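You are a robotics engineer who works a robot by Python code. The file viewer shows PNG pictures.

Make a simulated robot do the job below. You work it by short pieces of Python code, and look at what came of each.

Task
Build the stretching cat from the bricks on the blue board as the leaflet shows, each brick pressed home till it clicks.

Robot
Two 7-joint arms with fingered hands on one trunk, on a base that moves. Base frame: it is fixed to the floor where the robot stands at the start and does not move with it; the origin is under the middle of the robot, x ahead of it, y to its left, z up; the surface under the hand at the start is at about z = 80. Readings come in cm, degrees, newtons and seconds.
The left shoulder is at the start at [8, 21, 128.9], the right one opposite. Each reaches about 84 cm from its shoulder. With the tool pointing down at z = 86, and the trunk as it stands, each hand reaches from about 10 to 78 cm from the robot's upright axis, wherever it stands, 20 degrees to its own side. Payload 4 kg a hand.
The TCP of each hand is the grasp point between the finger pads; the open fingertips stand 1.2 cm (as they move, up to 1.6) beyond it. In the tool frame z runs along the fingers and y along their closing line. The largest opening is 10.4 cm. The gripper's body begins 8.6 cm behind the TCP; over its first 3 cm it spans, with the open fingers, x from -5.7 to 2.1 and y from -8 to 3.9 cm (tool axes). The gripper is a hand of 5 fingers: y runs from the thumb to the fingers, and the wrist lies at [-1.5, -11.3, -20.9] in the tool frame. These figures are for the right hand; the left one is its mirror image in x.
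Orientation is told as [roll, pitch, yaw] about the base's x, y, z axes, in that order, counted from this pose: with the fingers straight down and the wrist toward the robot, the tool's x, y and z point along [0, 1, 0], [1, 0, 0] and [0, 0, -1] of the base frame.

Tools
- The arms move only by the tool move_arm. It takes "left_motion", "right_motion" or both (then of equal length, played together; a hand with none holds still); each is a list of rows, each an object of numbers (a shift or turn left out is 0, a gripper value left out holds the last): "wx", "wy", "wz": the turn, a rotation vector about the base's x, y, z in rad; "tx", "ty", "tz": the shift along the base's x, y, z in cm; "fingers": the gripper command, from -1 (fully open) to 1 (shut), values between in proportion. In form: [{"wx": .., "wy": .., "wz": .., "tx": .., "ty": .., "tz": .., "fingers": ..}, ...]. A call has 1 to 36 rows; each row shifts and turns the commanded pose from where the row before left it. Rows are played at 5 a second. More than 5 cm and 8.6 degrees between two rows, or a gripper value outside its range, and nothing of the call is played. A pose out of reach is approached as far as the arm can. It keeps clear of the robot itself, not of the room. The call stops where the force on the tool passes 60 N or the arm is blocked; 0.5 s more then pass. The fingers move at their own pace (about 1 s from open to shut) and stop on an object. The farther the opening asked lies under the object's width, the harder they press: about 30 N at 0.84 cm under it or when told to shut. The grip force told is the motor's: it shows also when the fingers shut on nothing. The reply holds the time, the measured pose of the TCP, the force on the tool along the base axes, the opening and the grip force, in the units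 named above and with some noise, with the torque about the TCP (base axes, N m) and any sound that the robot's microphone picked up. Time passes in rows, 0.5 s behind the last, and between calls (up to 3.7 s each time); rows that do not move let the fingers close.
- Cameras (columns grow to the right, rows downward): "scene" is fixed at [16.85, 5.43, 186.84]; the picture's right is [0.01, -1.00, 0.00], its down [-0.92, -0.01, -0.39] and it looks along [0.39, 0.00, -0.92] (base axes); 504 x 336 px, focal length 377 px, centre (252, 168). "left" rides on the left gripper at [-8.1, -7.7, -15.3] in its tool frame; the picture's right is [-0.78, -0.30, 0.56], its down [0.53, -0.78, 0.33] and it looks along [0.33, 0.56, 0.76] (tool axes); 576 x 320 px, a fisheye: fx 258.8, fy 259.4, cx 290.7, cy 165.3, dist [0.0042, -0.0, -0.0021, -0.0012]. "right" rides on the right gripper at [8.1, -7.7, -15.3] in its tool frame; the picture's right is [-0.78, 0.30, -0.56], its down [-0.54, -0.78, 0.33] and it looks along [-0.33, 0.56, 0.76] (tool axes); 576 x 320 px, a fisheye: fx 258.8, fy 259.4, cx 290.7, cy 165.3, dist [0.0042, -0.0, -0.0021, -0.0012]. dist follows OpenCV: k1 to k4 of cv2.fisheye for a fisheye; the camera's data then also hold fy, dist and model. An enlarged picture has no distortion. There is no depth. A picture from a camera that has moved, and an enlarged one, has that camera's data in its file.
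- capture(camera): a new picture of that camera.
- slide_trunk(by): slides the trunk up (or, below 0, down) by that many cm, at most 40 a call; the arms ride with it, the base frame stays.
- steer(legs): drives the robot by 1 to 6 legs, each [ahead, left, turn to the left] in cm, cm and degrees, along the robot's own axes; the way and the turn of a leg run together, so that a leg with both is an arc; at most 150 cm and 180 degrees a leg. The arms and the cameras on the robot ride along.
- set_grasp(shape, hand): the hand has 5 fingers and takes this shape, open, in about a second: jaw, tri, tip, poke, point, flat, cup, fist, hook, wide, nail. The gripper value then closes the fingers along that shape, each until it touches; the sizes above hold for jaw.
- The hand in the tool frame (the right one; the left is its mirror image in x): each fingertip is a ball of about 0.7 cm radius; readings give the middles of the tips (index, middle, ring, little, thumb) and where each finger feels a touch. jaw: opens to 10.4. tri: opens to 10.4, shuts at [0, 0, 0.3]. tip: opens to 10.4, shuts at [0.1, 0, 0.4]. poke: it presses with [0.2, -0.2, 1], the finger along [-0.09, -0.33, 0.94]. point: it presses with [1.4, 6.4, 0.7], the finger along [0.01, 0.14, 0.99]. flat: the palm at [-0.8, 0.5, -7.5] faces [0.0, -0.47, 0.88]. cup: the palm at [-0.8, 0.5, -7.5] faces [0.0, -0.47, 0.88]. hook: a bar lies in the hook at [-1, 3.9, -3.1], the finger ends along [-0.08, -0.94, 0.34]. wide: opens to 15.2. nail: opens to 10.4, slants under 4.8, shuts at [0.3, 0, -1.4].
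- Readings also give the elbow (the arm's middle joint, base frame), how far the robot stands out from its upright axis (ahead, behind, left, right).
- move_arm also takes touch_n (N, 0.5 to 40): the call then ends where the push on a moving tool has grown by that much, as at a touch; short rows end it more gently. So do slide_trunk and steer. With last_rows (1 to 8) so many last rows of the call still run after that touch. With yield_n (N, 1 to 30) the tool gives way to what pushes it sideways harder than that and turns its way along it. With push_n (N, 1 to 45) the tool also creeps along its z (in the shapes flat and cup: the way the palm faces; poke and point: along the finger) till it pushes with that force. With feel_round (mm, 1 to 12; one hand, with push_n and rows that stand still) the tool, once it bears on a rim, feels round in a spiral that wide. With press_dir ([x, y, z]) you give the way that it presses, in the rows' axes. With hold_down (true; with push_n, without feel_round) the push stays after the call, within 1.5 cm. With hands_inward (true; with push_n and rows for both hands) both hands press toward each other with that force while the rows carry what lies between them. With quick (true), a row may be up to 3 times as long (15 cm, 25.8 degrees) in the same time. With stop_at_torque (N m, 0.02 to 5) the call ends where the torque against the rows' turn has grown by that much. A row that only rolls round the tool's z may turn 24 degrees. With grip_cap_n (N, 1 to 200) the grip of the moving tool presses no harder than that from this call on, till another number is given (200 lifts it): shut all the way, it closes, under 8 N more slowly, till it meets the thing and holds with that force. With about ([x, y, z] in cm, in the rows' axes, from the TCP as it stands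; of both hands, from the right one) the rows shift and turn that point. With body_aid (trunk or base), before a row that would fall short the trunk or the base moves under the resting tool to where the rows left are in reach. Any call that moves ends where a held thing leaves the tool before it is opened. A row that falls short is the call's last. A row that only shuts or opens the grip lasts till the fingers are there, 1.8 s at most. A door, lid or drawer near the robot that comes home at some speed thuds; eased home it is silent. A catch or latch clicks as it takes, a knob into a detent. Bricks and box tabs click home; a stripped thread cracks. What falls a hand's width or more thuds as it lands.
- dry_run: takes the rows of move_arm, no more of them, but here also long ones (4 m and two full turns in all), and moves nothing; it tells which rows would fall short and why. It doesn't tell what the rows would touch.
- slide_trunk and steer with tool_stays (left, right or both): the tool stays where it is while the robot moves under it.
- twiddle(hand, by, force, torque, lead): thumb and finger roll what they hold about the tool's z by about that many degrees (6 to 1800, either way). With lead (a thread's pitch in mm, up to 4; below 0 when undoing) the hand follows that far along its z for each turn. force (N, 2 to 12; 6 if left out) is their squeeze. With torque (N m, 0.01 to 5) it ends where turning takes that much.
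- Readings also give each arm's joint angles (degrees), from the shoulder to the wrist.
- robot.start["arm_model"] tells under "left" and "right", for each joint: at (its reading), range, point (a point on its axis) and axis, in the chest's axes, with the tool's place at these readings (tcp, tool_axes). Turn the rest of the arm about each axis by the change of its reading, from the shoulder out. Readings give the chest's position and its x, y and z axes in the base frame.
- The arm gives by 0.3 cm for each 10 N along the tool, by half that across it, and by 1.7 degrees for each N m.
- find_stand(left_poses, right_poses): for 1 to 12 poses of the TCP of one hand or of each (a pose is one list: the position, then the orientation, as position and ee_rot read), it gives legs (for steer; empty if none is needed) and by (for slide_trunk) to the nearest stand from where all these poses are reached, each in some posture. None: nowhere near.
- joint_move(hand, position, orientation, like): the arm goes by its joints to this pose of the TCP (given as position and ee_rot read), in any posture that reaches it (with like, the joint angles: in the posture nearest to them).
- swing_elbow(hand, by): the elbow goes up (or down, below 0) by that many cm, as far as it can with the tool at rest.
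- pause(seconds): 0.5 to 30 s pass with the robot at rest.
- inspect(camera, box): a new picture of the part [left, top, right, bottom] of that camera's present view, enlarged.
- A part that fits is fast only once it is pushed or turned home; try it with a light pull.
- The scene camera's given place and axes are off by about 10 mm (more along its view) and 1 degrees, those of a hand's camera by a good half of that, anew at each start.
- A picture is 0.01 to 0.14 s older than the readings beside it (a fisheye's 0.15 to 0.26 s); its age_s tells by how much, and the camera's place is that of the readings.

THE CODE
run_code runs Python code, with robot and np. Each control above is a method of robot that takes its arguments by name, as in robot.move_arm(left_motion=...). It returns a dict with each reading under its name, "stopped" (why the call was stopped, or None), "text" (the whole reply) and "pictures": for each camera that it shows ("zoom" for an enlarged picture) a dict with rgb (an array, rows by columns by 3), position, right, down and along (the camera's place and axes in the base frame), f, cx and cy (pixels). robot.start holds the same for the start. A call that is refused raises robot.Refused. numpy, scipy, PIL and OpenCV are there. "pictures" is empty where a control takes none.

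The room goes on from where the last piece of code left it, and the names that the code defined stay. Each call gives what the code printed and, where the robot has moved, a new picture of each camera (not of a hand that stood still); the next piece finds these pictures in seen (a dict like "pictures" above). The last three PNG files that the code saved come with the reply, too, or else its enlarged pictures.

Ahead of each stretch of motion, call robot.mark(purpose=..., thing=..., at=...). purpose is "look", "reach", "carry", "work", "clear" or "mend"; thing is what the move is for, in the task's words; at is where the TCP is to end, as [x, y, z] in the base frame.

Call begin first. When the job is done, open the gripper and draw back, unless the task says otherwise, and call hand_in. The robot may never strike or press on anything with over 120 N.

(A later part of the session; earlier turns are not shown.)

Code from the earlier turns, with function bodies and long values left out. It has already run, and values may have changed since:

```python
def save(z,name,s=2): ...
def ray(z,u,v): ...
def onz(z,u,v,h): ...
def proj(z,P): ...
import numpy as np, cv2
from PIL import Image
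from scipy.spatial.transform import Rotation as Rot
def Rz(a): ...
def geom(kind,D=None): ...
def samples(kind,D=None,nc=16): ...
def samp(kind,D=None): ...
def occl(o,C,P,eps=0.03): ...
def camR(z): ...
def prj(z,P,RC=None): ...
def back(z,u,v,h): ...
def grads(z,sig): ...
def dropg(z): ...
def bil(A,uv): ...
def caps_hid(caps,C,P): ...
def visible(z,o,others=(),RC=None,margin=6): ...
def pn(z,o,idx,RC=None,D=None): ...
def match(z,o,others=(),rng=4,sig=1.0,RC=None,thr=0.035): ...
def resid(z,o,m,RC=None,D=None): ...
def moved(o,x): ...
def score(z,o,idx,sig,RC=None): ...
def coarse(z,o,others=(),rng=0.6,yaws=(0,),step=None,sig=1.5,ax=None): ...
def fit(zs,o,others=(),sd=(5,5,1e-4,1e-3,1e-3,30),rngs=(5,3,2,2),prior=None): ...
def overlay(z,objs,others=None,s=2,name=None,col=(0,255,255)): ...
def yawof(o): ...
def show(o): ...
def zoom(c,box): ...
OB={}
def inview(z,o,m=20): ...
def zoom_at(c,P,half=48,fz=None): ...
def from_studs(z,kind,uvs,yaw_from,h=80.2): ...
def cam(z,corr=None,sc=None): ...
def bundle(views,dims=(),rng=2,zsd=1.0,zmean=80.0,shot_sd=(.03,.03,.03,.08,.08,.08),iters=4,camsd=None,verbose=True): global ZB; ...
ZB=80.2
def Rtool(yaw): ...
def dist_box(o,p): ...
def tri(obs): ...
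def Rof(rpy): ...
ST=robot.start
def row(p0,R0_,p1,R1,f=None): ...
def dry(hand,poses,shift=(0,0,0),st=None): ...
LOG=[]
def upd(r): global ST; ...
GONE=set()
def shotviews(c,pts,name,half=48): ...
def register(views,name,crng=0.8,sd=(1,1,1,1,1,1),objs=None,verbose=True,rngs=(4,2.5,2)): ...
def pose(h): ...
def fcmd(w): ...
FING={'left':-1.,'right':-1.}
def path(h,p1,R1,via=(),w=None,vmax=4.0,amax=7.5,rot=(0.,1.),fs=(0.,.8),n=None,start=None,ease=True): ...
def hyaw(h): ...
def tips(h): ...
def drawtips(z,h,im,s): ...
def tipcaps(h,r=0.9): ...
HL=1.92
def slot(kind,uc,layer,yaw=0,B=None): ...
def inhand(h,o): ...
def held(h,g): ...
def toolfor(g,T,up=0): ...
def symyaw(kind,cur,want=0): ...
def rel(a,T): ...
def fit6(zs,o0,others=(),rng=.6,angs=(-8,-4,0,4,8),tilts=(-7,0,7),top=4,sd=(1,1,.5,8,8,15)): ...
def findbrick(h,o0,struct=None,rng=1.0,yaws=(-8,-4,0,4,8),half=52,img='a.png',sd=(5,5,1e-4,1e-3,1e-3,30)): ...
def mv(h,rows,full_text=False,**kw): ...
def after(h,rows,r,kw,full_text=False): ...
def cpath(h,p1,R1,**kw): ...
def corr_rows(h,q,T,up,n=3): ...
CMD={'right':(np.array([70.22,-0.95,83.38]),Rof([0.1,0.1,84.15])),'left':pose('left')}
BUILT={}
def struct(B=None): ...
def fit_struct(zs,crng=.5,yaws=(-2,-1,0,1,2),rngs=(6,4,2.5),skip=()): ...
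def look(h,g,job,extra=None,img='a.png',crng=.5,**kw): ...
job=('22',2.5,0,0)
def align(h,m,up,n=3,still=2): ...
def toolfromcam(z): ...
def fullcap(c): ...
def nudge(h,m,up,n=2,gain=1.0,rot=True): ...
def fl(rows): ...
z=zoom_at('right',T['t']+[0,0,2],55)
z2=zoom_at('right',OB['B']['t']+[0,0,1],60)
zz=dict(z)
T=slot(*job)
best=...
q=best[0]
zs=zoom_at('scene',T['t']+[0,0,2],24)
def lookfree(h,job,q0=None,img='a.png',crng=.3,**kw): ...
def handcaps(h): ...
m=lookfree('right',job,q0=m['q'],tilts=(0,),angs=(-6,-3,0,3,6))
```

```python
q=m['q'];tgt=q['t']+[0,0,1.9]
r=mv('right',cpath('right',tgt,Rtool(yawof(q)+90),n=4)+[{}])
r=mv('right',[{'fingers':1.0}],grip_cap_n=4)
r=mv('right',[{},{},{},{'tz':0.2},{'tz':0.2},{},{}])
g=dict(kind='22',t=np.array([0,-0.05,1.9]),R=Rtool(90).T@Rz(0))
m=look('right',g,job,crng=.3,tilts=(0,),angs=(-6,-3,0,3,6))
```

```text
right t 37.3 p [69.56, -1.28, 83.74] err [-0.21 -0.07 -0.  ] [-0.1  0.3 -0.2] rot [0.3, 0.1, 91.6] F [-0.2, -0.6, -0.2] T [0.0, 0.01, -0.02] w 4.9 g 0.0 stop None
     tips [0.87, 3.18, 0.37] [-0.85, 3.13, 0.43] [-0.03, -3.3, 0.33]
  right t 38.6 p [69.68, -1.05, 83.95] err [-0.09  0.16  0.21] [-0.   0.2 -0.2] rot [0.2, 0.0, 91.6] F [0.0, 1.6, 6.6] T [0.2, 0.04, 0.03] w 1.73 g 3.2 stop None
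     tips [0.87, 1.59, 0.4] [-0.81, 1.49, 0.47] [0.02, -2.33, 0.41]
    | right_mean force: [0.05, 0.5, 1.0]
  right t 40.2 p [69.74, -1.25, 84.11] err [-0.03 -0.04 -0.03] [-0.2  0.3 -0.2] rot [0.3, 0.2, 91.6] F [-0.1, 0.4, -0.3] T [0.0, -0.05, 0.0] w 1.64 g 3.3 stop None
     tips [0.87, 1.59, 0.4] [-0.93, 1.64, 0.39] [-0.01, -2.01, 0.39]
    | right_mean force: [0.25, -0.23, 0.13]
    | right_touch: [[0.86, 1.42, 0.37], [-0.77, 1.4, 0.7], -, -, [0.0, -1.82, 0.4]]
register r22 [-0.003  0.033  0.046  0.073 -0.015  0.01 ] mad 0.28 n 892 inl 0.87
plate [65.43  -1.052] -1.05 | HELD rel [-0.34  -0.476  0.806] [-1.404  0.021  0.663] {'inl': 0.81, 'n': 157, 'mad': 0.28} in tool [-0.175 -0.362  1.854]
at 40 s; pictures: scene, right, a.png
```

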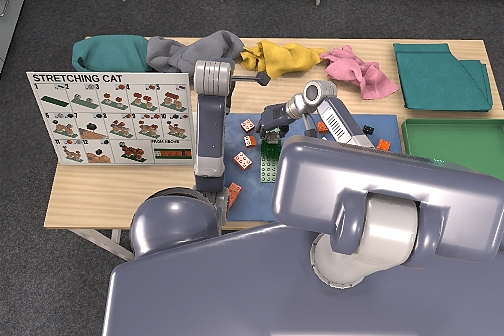

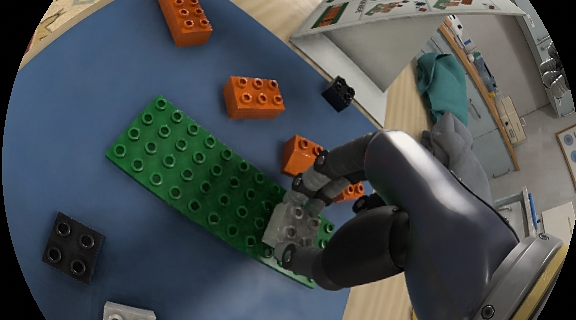

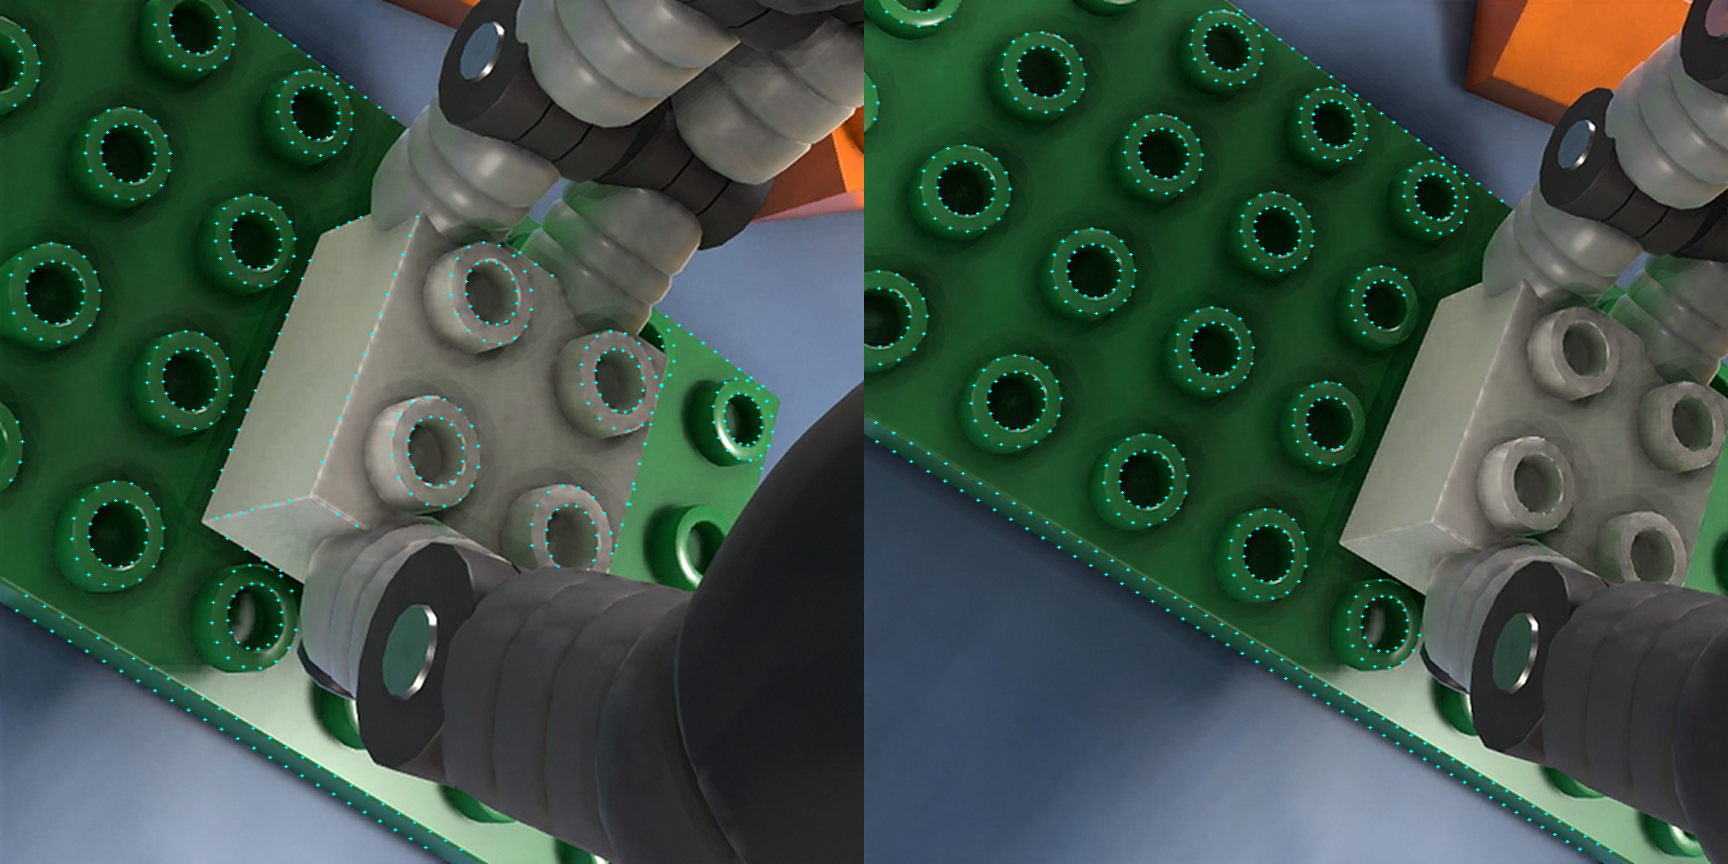

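```python
robot.mark(purpose='work',thing='white 2x2 brick',at=toolfor(m['g'],m['T'])[0].tolist())
r=mv('right',fl(nudge('right',m,0.65,n=2)+[{},{}]))
m=look('right',m['g'],job,crng=.3,tilts=(0,),angs=(-3,0,3))
if np.hypot(*m['d'][:2])<0.25:
    r=mv('right',fl(nudge('right',m,0.55,n=1)+[{'tz':-0.12}]*3+[{},{}]),touch_n=3)
    m=look('right',m['g'],job,crng=.3,tilts=(0,),angs=(-3,0,3))
```

```text
right t 41.2 p [70.05, -0.72, 84.13] err [-0.07  0.07  0.14] [-0.1  0.3 -0. ] rot [0.2, -1.3, 91.1] F [-0.9, 0.8, 0.2] T [0.01, 0.02, 0.01] w 1.64 g 4.2 stop None
     tips [0.87, 1.59, 0.4] [-0.93, 1.64, 0.39] [-0.01, -2.01, 0.39]
    | right_mean force: [0.17, -0.07, 0.26]
    | right_touch: [[0.95, 1.4, 0.48], [-0.84, 1.4, 0.68], -, -, [-0.01, -1.8, 0.4]]
register r23 [ 0.002 -0.044  0.094 -0.17  -0.07  -0.076] mad 0.33 n 919 inl 0.87
plate [65.509 -0.875] -1.2 | HELD rel [0.033 0.011 0.623] [-0.092  0.054  0.294] {'inl': 0.84, 'n': 160, 'mad': 0.29} in tool [-0.177 -0.348  1.873]
  right t 42.6 p [70.1, -0.59, 83.87] err [0.01 0.21 0.31] [-0.2  0.1 -0.2] rot [0.0, -1.3, 90.6] F [0.7, 2.6, 3.8] T [-0.13, -0.02, 0.02] w 1.65 g 4.0 stop None
     tips [0.9, 1.74, 0.59] [-0.92, 1.64, 0.47] [-0.01, -2.01, 0.39]
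    | right_mean force: [0.61, 2.32, 4.29]
    | right_touch: [[0.97, 1.52, 0.5], [-0.85, 1.49, 0.45], -, -, [-0.01, -1.75, 0.41]]
register r24 [-0.013  0.01   0.061 -0.002  0.003 -0.014] mad 0.26 n 898 inl 0.89
plate [65.428 -0.805] -0.33 | HELD rel [-0.009 -0.016  0.326] [ 0.913 -0.105  0.016] {'inl': 0.84, 'n': 165, 'mad': 0.25} in tool [-0.132 -0.248  1.992]
at 43 s; pictures: scene, right, a.png
```

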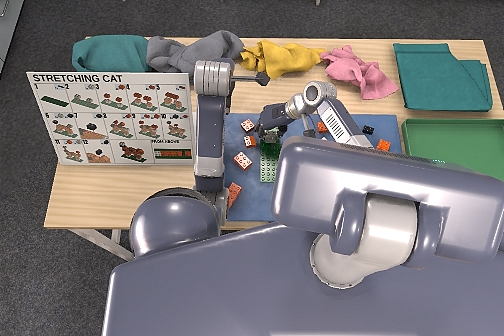

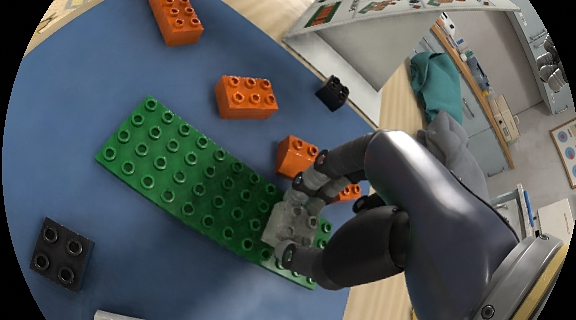

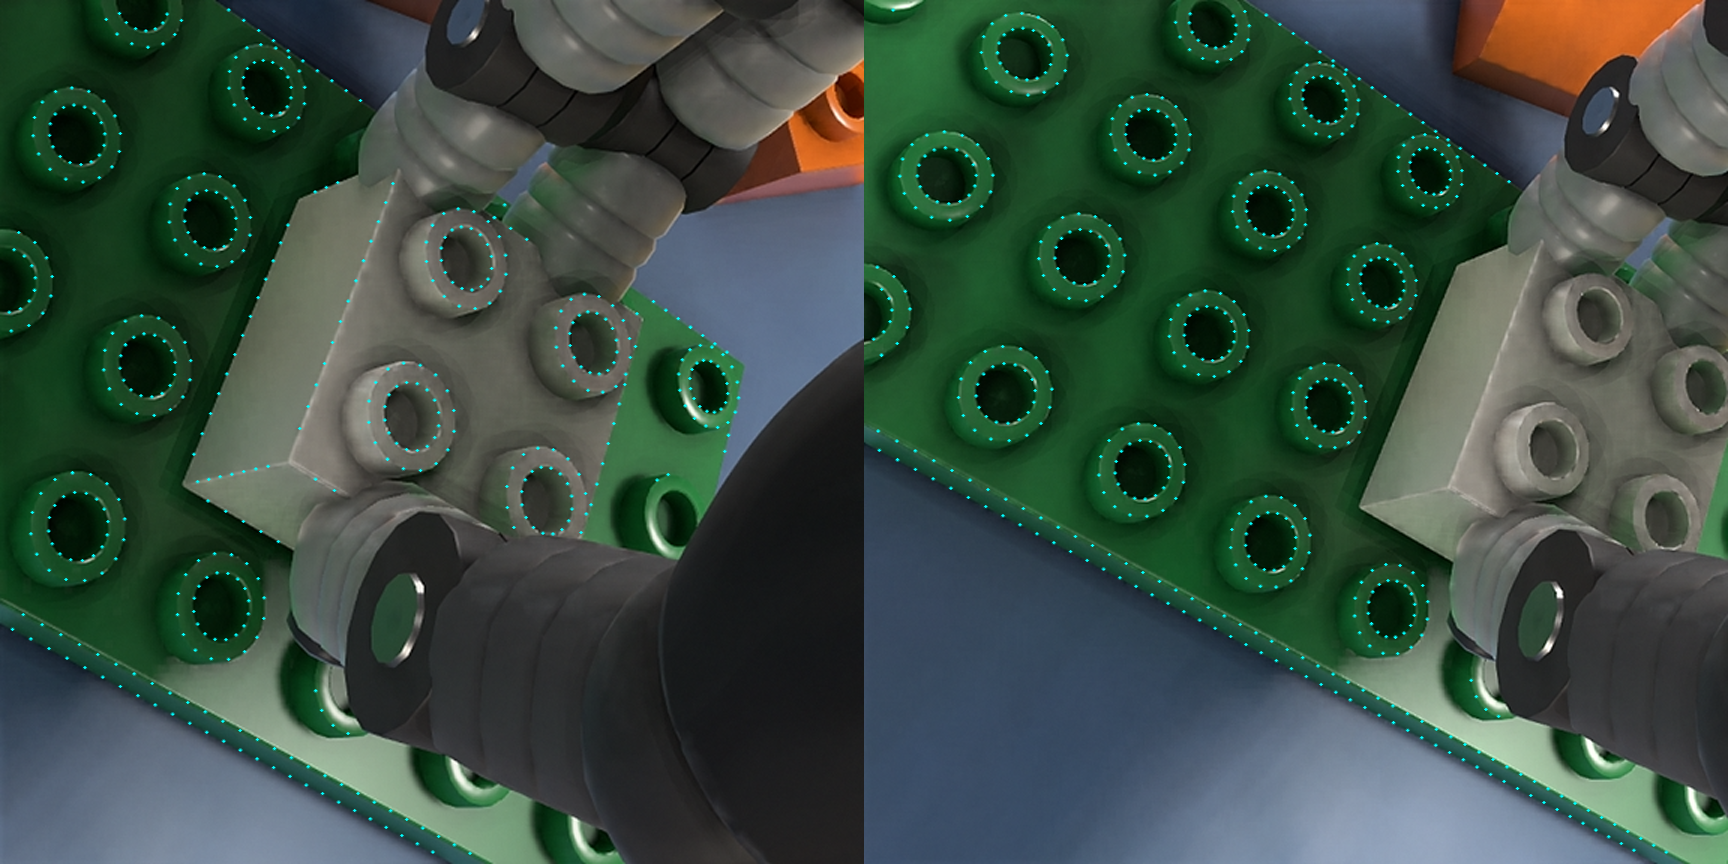

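```python
r=mv('right',[{'fingers':fcmd(4.6)}])
m=lookfree('right',job,q0=m['q'],tilts=(0,),angs=(-3,0,3),img='b.png')
r=mv('right',[{'tz':0.6},{'tz':1.1},{'tz':0.9},{'tz':0.4}])
m=lookfree('right',job,q0=m['q'],tilts=(0,),angs=(-3,0,3))
```

```text
right t 43.8 p [70.06, -0.86, 83.6] err [-0.03 -0.06  0.04] [-0.4  0.2 -0. ] rot [0.1, -1.1, 90.8] F [0.0, 0.9, -0.1] T [0.02, -0.01, 0.03] w 4.37 g 0.1 stop None
     tips [0.96, 2.9, 0.49] [-0.93, 2.99, 0.43] [0.03, -3.14, 0.31]
    | right_mean force: [0.36, 0.65, 1.67]
register r25 [-0.032 -0.03   0.061 -0.118  0.058 -0.067] mad 0.24 n 891 inl 0.9
plate [65.568 -0.793] -0.05 | HELD rel [0.006 0.003 0.23 ] [ 2.418 -3.817  0.122] {'inl': 0.88, 'n': 209, 'mad': 0.27} in tool [-0.295 -0.035  1.874]
   tips on brick [[-1.3, 2.89, 1.67], [0.59, 3.01, 1.73], [-0.27, -3.14, 1.73]]
  right t 45.1 p [69.97, -0.77, 86.63] err [-0.12  0.03  0.07] [-0.4  0.2 -0. ] rot [0.1, -1.1, 90.8] F [0.1, -0.3, 0.3] T [0.05, -0.03, 0.01] w 4.37 g 0.0 stop None
     tips [0.96, 2.9, 0.49] [-0.93, 2.99, 0.43] [0.03, -3.14, 0.31]
register r26 [-0.063  0.049  0.137  0.059  0.072 -0.011] mad 0.26 n 1216 inl 0.89
plate [65.503 -0.958] -0.1 | HELD rel [-0.004 -0.008  0.252] [ 2.477 -3.616  0.158] {'inl': 0.87, 'n': 190, 'mad': 0.21} in tool [-0.275 -0.14   4.874]
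   tips on brick [[-1.29, 2.92, 4.7], [0.6, 3.04, 4.76], [-0.26, -3.11, 4.75]]
at 45 s; pictures: scene, right, b.png, a.png
```

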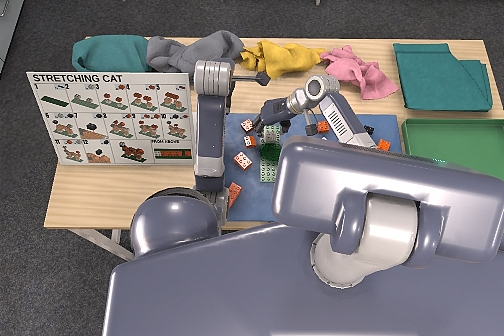

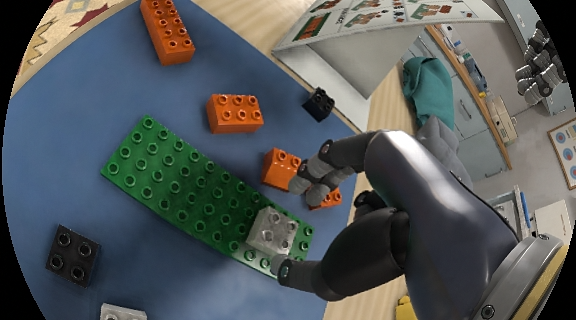

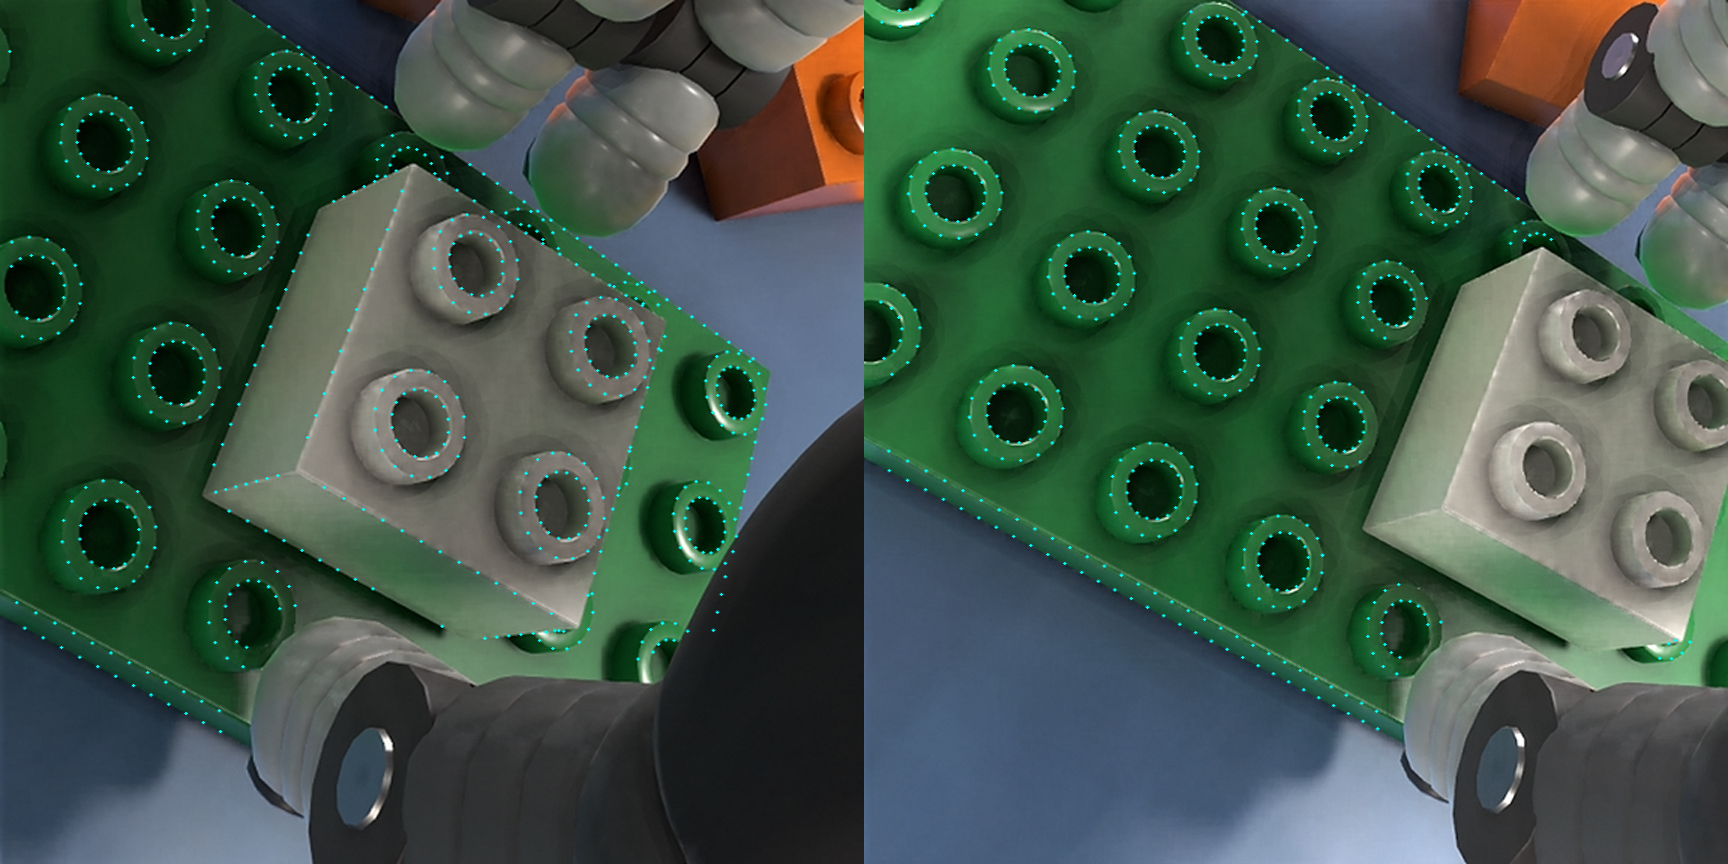

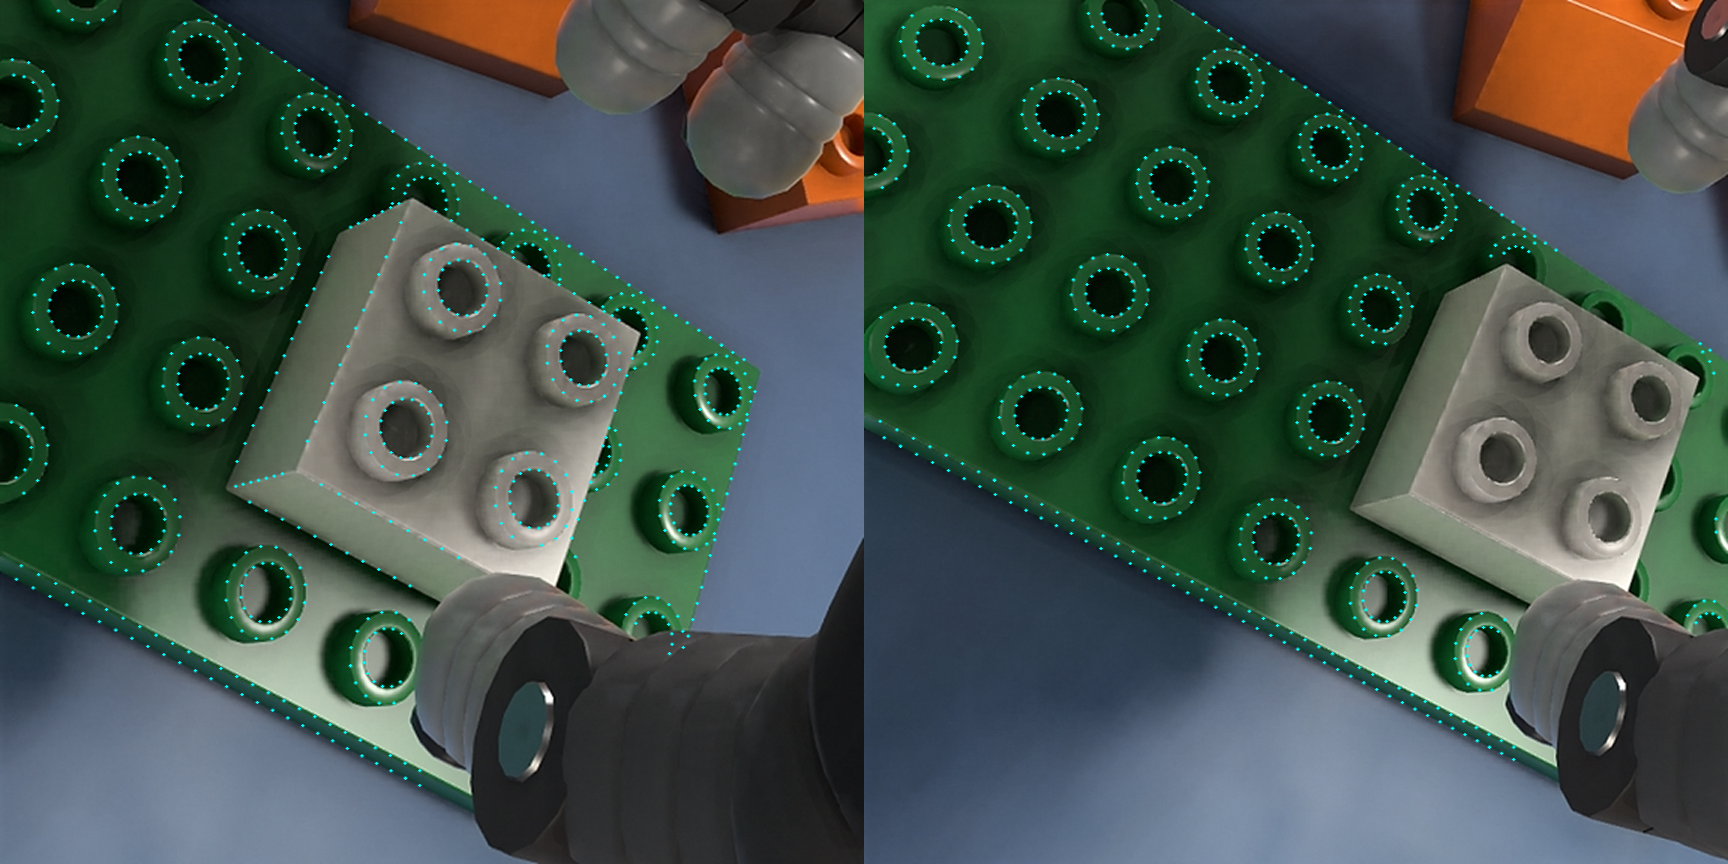

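```python
T=m['T'];p1=T['t']+[0,0,4.4]
rows=cpath('right',p1,Rtool(yawof(T)+90),n=3,ease=False)
rows[0]['fingers']=fcmd(0.7)
r=mv('right',rows)
print(((tips('right')[[0,1,4]]-T['t'])@T['R']).round(2).tolist())
r=mv('right',[{'tz':-0.25}]*6,touch_n=10)
m=lookfree('right',job,q0=m['q'],tilts=(0,),angs=(-3,0,3))
```

```text
right t 46.1 p [70.31, -1.11, 85.99] err [ 0.04 -0.09  0.05] [-0.3  0.3 -0.2] rot [0.3, 0.3, 89.7] F [0.0, 0.5, -0.1] T [-0.02, -0.03, 0.01] w 0.95 g 0.1 stop None
     tips [0.83, 0.98, 0.37] [-0.92, 1.12, 0.26] [-0.01, -1.07, 0.2]
[[-0.79, 0.88, 4.08], [0.96, 1.02, 4.18], [0.05, -1.17, 4.25]]
  right t 47.6 p [70.37, -0.9, 85.0] err [0.1  0.12 0.56] [ 0.2 -0.  -0.1] rot [0.0, -0.2, 89.8] F [0.0, 2.3, 5.9] T [-0.14, -0.01, 0.03] w 0.66 g 0.1 stop None
     tips [0.79, 0.99, 0.38] [-0.91, 1.04, 0.32] [0.01, -1.1, 0.26]
    | right_touch: [[0.67, 1.08, 1.12], [-1.21, 0.83, 1.16], -, -, -]
register r27 [ 0.033 -0.014 -0.163  0.063 -0.006 -0.037] mad 0.27 n 1163 inl 0.84
plate [65.612 -0.884] -0.04 | HELD rel [-0.001 -0.008  0.155] [ 1.198 -2.61  -0.1  ] {'inl': 0.89, 'n': 100, 'mad': 0.21} in tool [-0.04  -0.012  3.405]
   tips on brick [[-0.83, 0.99, 3.18], [0.87, 1.04, 3.24], [-0.05, -1.1, 3.3]]
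at 48 s; pictures: scene, right, a.png
```

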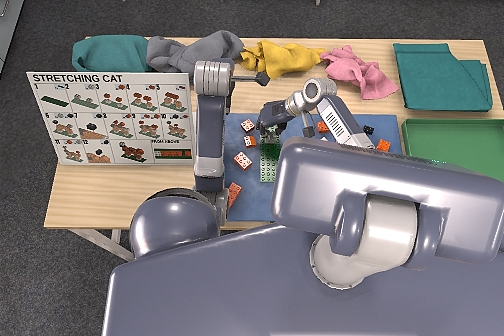

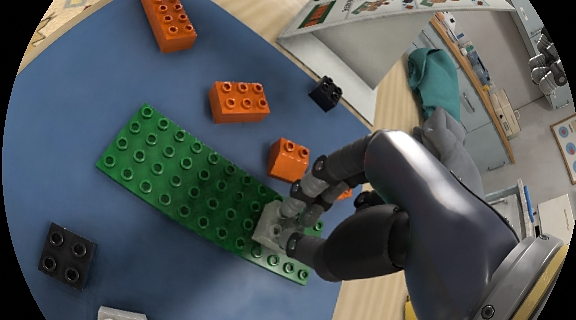

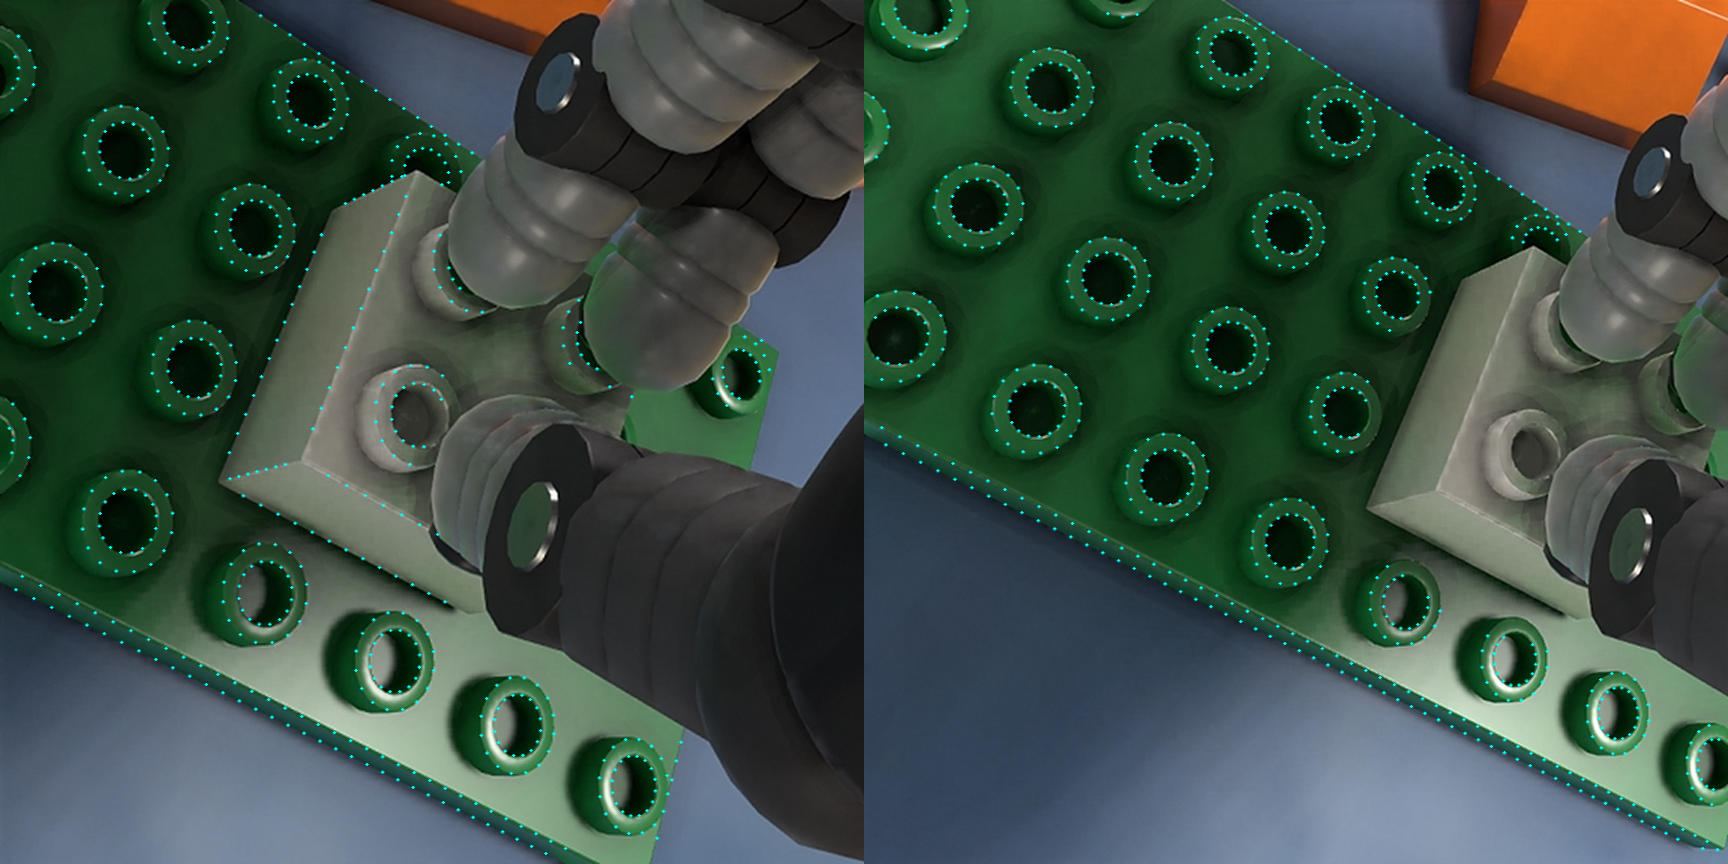

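```python
r=mv('right',[{'tz':-0.2}]*4,touch_n=12)
m=lookfree('right',job,q0=m['q'],tilts=(0,),angs=(-3,0,3))
```

```text
right t 48.7 p [70.39, -0.8, 84.92] err [0.12 0.22 1.28] [ 0.   0.1 -0.1] rot [0.1, 0.0, 89.8] F [0.9, -0.4, 3.1] T [0.02, 0.02, -0.01] w 0.63 g 0.1 stop stopped in row 3 (right hand): the force on the tool changed by as much as was asked; the commanded pose now lies on the row's line, as far along as the tool got
     tips [0.93, 1.04, 0.41] [-0.88, 1.09, 0.35] [0.01, -1.1, 0.26]
    | right_touch: [[0.62, 1.19, 1.12], [-1.09, 0.83, 1.05], -, -, -]
    | heard: click
    | stopped in row 3 (right hand): the force on the tool changed by as much as was asked; the commanded pose now lies on the row's line, as far along as the tool got
register r28 [-0.005  0.044  0.019  0.108  0.008  0.035] mad 0.31 n 1149 inl 0.83
plate [65.495 -0.729] -0.03 | HELD rel [ 0.004 -0.008  0.004] [-0.067 -0.031 -0.058] {'inl': 0.84, 'n': 106, 'mad': 0.19} in tool [0.131 0.015 3.465]
   tips on brick [[-0.79, 1.01, 3.06], [1.02, 1.06, 3.12], [0.13, -1.13, 3.21]]
at 49 s; pictures: scene, a.png
```

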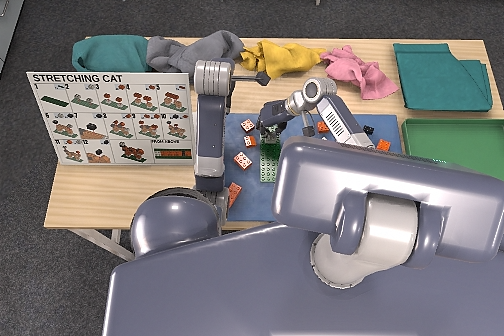

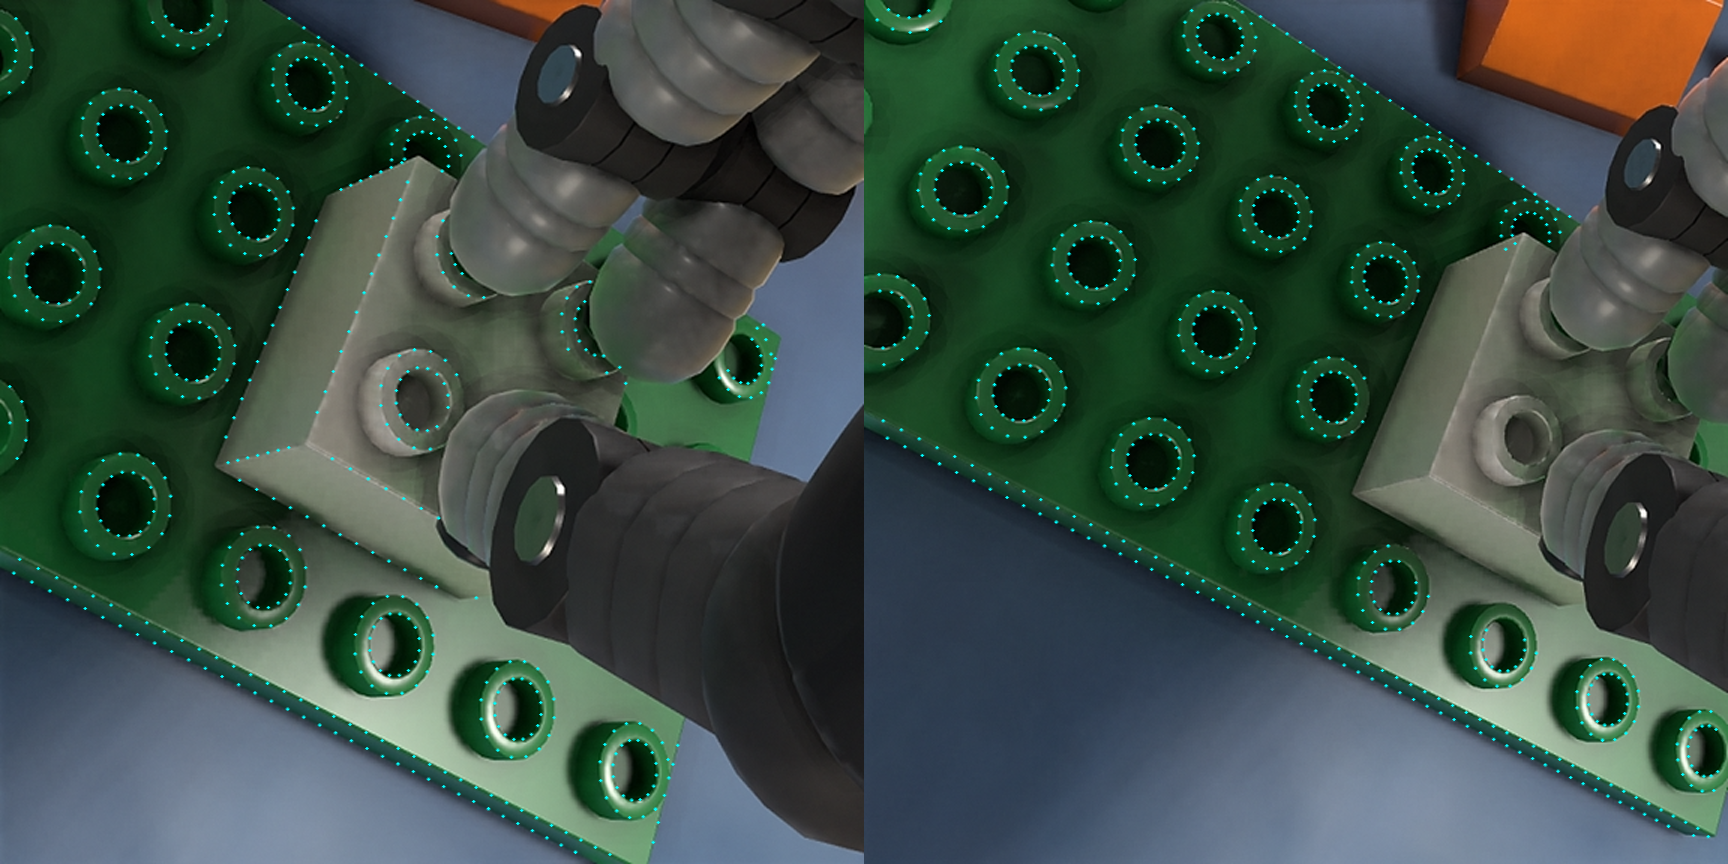

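```python
BUILT['W1']=('22',2.5,0,0)
lib10=r'''
NAME={'W':'white 2x2 brick','O':'orange 2x2 brick','K':'black 2x2 brick','T':'orange 2x3 brick','L':'orange 2x6 brick','S':'orange slope brick','P':'orange 2x2 plate','E':'black 1x2 brick'}
GZ=1.9
def topz():
    return ZB+0.64+(max([a[2] for a in BUILT.values()])+1)*HL+0.45
def gripyaw(k,want):
    o=OB[k];y=yawof(o)+90;step=90 if o['kind'] in('22','pl') else 180
    return y+step*np.round((want-y)/step)
def approach(h,k,want,off=0.,w=4.8,clear=None,via=None,up=4.0,vmax=4.0):
    o=OB[k];y=gripyaw(k,want);g=o['t']+o['R'][:,0]*off+[0,0,GZ];p1=g+[0,0,up];p0=CMD[h][0]
    zc=clear or max(p0[2]+1.8,p1[2]+1.0)
    if via is None:
        d=p1-p0;d[2]=0;L=np.linalg.norm(d);e=d/L
        via=[np.r_[p0[:2],zc]]+([np.r_[(p1-e*min(2.5,L/3))[:2],max(p1[2]+1.5,zc-2)]] if L>6 else [])
    robot.mark(purpose='reach',thing=NAME[k[0]],at=g.tolist())
    r=mv(h,cpath(h,p1,Rtool(y),via=via,w=w,fs=(.2,.8),rot=(.1,.95),vmax=vmax)+[{}])
    return relocate(h,k)
def relocate(h,k,rng=1.0):
    o=OB[k];q,info,z=findbrick(h,o,rng=rng,yaws=(-4,-2,0,2,4))
    print('moved by',(q['t']-o['t']).round(2),round(yawof(q)-yawof(o),1))
    ok=info and info['inl']>.55 and np.linalg.norm(q['t']-o['t'])<.45
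    if info and info['inl']>.55:OB[k]=dict(q,t=np.r_[q['t'][:2],ZB])
    return ok
def grasp(h,k,off=0.,cap=8,gz=None,dyaw=0):
    o=OB[k];y=gripyaw(k,hyaw(h));g=o['t']+o['R'][:,0]*off+[0,0,gz or GZ]
    r=mv(h,cpath(h,g,Rtool(y+dyaw),via=[g+[0,0,2.5]],n=5,rot=(0,.5))+[{},{'fingers':1.0}],grip_cap_n=cap)
    GONE.add(k)
    G=dict(kind=o['kind'],t=(o['t']-g)@Rtool(y+dyaw)+[0,-.25,0],R=Rtool(y+dyaw).T@o['R'])
    return G
def carry(h,k,G,job,want,up=1.0,clear=None,via=None,vmax=3.5):
    T=slot(*job);cur=yawof(held(h,G))+want-hyaw(h);T=dict(T,R=T['R']@Rz(symyaw(G['kind'],cur-yawof(T))))
    p1,R1=toolfor(G,T,up);p0=CMD[h][0];zc=clear or p1[2]+2.2
    if via is None: via=[np.r_[p0[:2],max(p0[2]+4.0,zc-1.5)],np.r_[(p0[:2]+p1[:2]*3)/4,zc+.3],np.r_[p1[:2],zc]]
    robot.mark(purpose='carry',thing=NAME[k[0]],at=toolfor(G,T)[0].tolist())
    rows=cpath(h,p1,R1,via=via,rot=(.15,.85),vmax=vmax)
    r=mv(h,rows+[{},{}])
    return look(h,G,job,crng=.5,tilts=(-4,0,4),angs=(-6,-3,0,3,6))
'''
open('lib10.py','w').write(lib10);exec(lib10)
CMD['right']=(np.array([70.39,-0.8,84.85]),Rof([0.1,0,89.8]))
ok=approach('right','W4',100)
```

```text
right t 50.3 p [62.59, -13.22, 86.67] err [-0.29 -0.26  0.01] [0.  0.2 0. ] rot [0.2, -0.1, 108.0] F [-0.5, 0.4, 0.3] T [-0.03, -0.01, 0.02] w 4.68 g 0.0 stop None
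     tips [0.96, 3.03, 0.41] [-0.93, 3.07, 0.35] [0.02, -3.22, 0.29]
found 22 t=[ 63.02  -13.13   80.763] rpy=[ 0.    0.   18.15] 0.65 {'inl': 0.86, 'n': 195, 'mad': 0.24}
moved by [ 0.14 -0.17  0.  ] 0.2
at 50 s; pictures: scene, right, a.png
```

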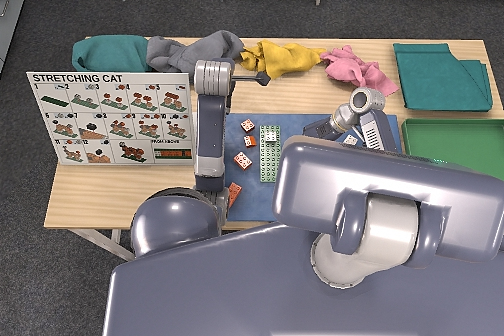

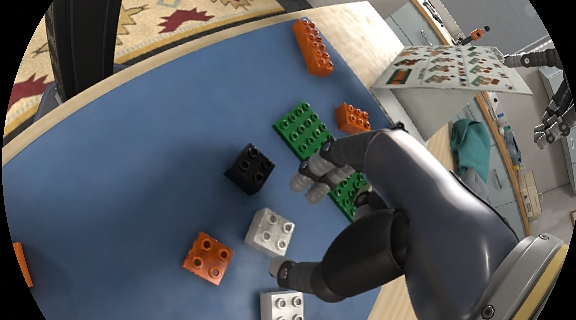

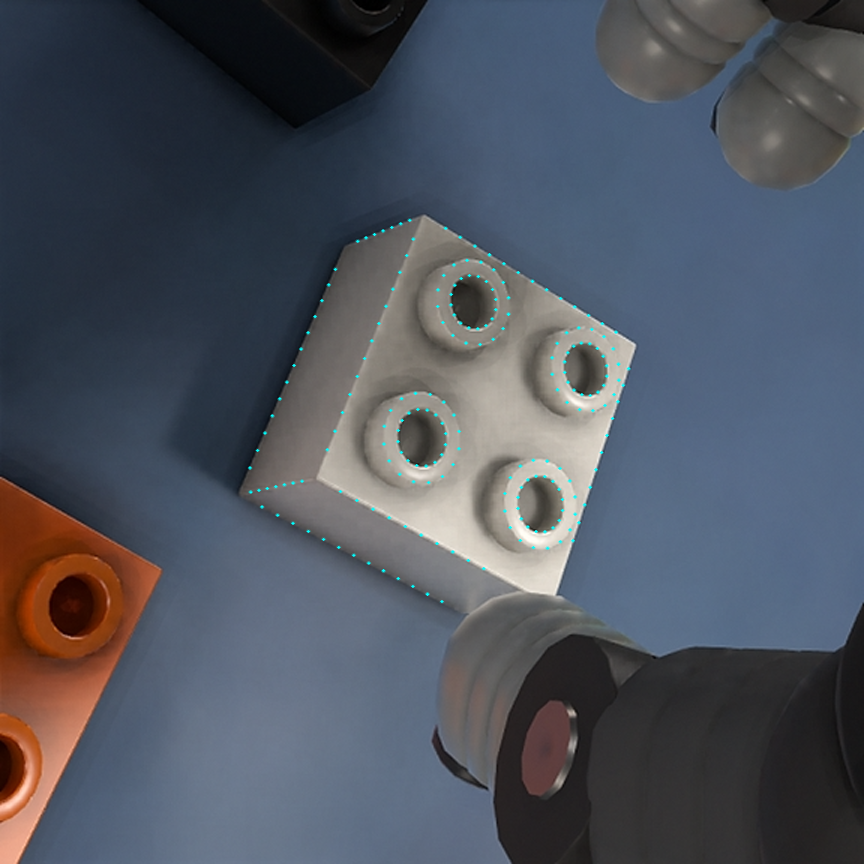

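```python
lib11=r'''
def after(h,rows,r,kw,full_text=False):
    p,R=CMD[h];pts=[p]
    for x in rows:
        if 'fingers' in x:FING[h]=x['fingers']
        p=p+[x.get('tx',0),x.get('ty',0),x.get('tz',0)];R=Rot.from_rotvec([x.get('wx',0),x.get('wy',0),x.get('wz',0)]).as_matrix()@R;pts.append(p)
    mp=np.array(r[h+'_position'])
    if r['stopped']:
        import re
        mm=re.search(r'row (\d+)',r['stopped']);i=int(mm.group(1)) if mm else len(rows);i=min(i,len(rows))
        while i>1 and np.linalg.norm(pts[i]-pts[i-1])<1e-6:i-=1
        d=pts[i]-pts[i-1]
        if np.linalg.norm(d)>1e-6:d=d/np.linalg.norm(d);p=pts[i]+d*((mp-pts[i])@d-0.03*max(0,-np.array(r[h+'_contact_force'])@d)*-1)
    elif kw.get('push_n') or kw.get('yield_n'):p=np.r_[p[:2],mp[2]]
    LOG[-1]['rows']=(h,rows,kw);LOG[-1]['cmd']=p
    e=mp-p;er=np.degrees(Rot.from_matrix(pose(h)[1]@R.T).as_rotvec())
    CMD[h]=(p,R)
    if full_text:print(r['text'])
    print(' ',h,'t',r['t'],'p',r[h+'_position'],'err',e.round(2),er.round(1),'rot',r[h+'_ee_rot'],'F',r[h+'_contact_force'],'T',r[h+'_wrist_torque'],'w',r[h+'_gripper_width'],'g',r[h+'_grip_force'])
    T=r[h+'_fingertips'];print('     tips',T[0],T[1],T[4])
    if not full_text:
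        for l in r['text'].split('\n'):
            key=l.split(':')[0]
            if key not in robot.start and 'joints allow' not in key and not key.startswith({'left':'right','right':'left'}[h]+'_'): print('    |',l[:170])
def relocate(h,k,rng=1.0):
    o=OB[k];q,info,z=findbrick(h,o,rng=rng,yaws=(-4,-2,0,2,4))
    d=q['t']-o['t'];print('moved by',d.round(2),round(yawof(q)-yawof(o),1))
    good=bool(info and info['inl']>.55);ok=good and np.linalg.norm(d)<.4
    if ok:OB[k]=dict(q,t=np.r_[(o['t']+0.3*d)[:2],ZB])
    elif good:OB[k]=dict(q,t=np.r_[q['t'][:2],ZB])
    return ok
'''
open('lib11.py','w').write(lib11);exec(lib11)
CMD['right']=(CMD['right'][0]-[0.12,0.22,0],CMD['right'][1])
OB['W4']['t']=OB['W4']['t']-0.7*np.array([.14,-.17,0])
G=grasp('right','W4',cap=10)
job=('22',8.5,0,0)
m=carry('right','W4',G,job,90,up=0.9,clear=86.5)
```

```text
right t 52.9 p [62.96, -13.0, 82.77] err [0.04 0.01 0.11] [ 0.   0.2 -0.2] rot [0.2, -0.1, 108.0] F [-1.2, 2.2, 4.1] T [0.2, 0.06, -0.07] w 1.7 g 9.1
     tips [0.98, 1.38, 0.47] [-0.81, 1.47, 0.5] [-0.02, -2.24, 0.41]
    | right_mean force: [-0.06, 0.97, 1.26]
  right t 54.8 p [60.6, -0.43, 84.12] err [-0.1   0.05 -0.08] [-0.4  0.1 -0.1] rot [0.1, 0.4, 89.9] F [-0.7, -0.9, -0.1] T [-0.03, -0.01, -0.05] w 1.54 g 10.0
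     tips [0.92, 1.34, 0.54] [-0.77, 1.33, 0.44] [0.03, -2.08, 0.3]
    | right_mean force: [0.04, 0.34, -0.6]
    | right_touch: [[0.92, 1.17, 0.41], [-0.84, 1.37, 0.62], -, -, [0.04, -1.89, 0.24]]
register r29 [-0.003 -0.01  -0.024 -0.013  0.019 -0.004] mad 0.27 n 829 inl 0.82
plate [65.476 -0.878] -0.11 | HELD rel [ 0.093 -0.147  0.838] [-2.641 -0.358  2.127] {'inl': 0.81, 'n': 153, 'mad': 0.29} in tool [-0.11  -0.519  1.842]
at 55 s; pictures: scene, right, a.png
```

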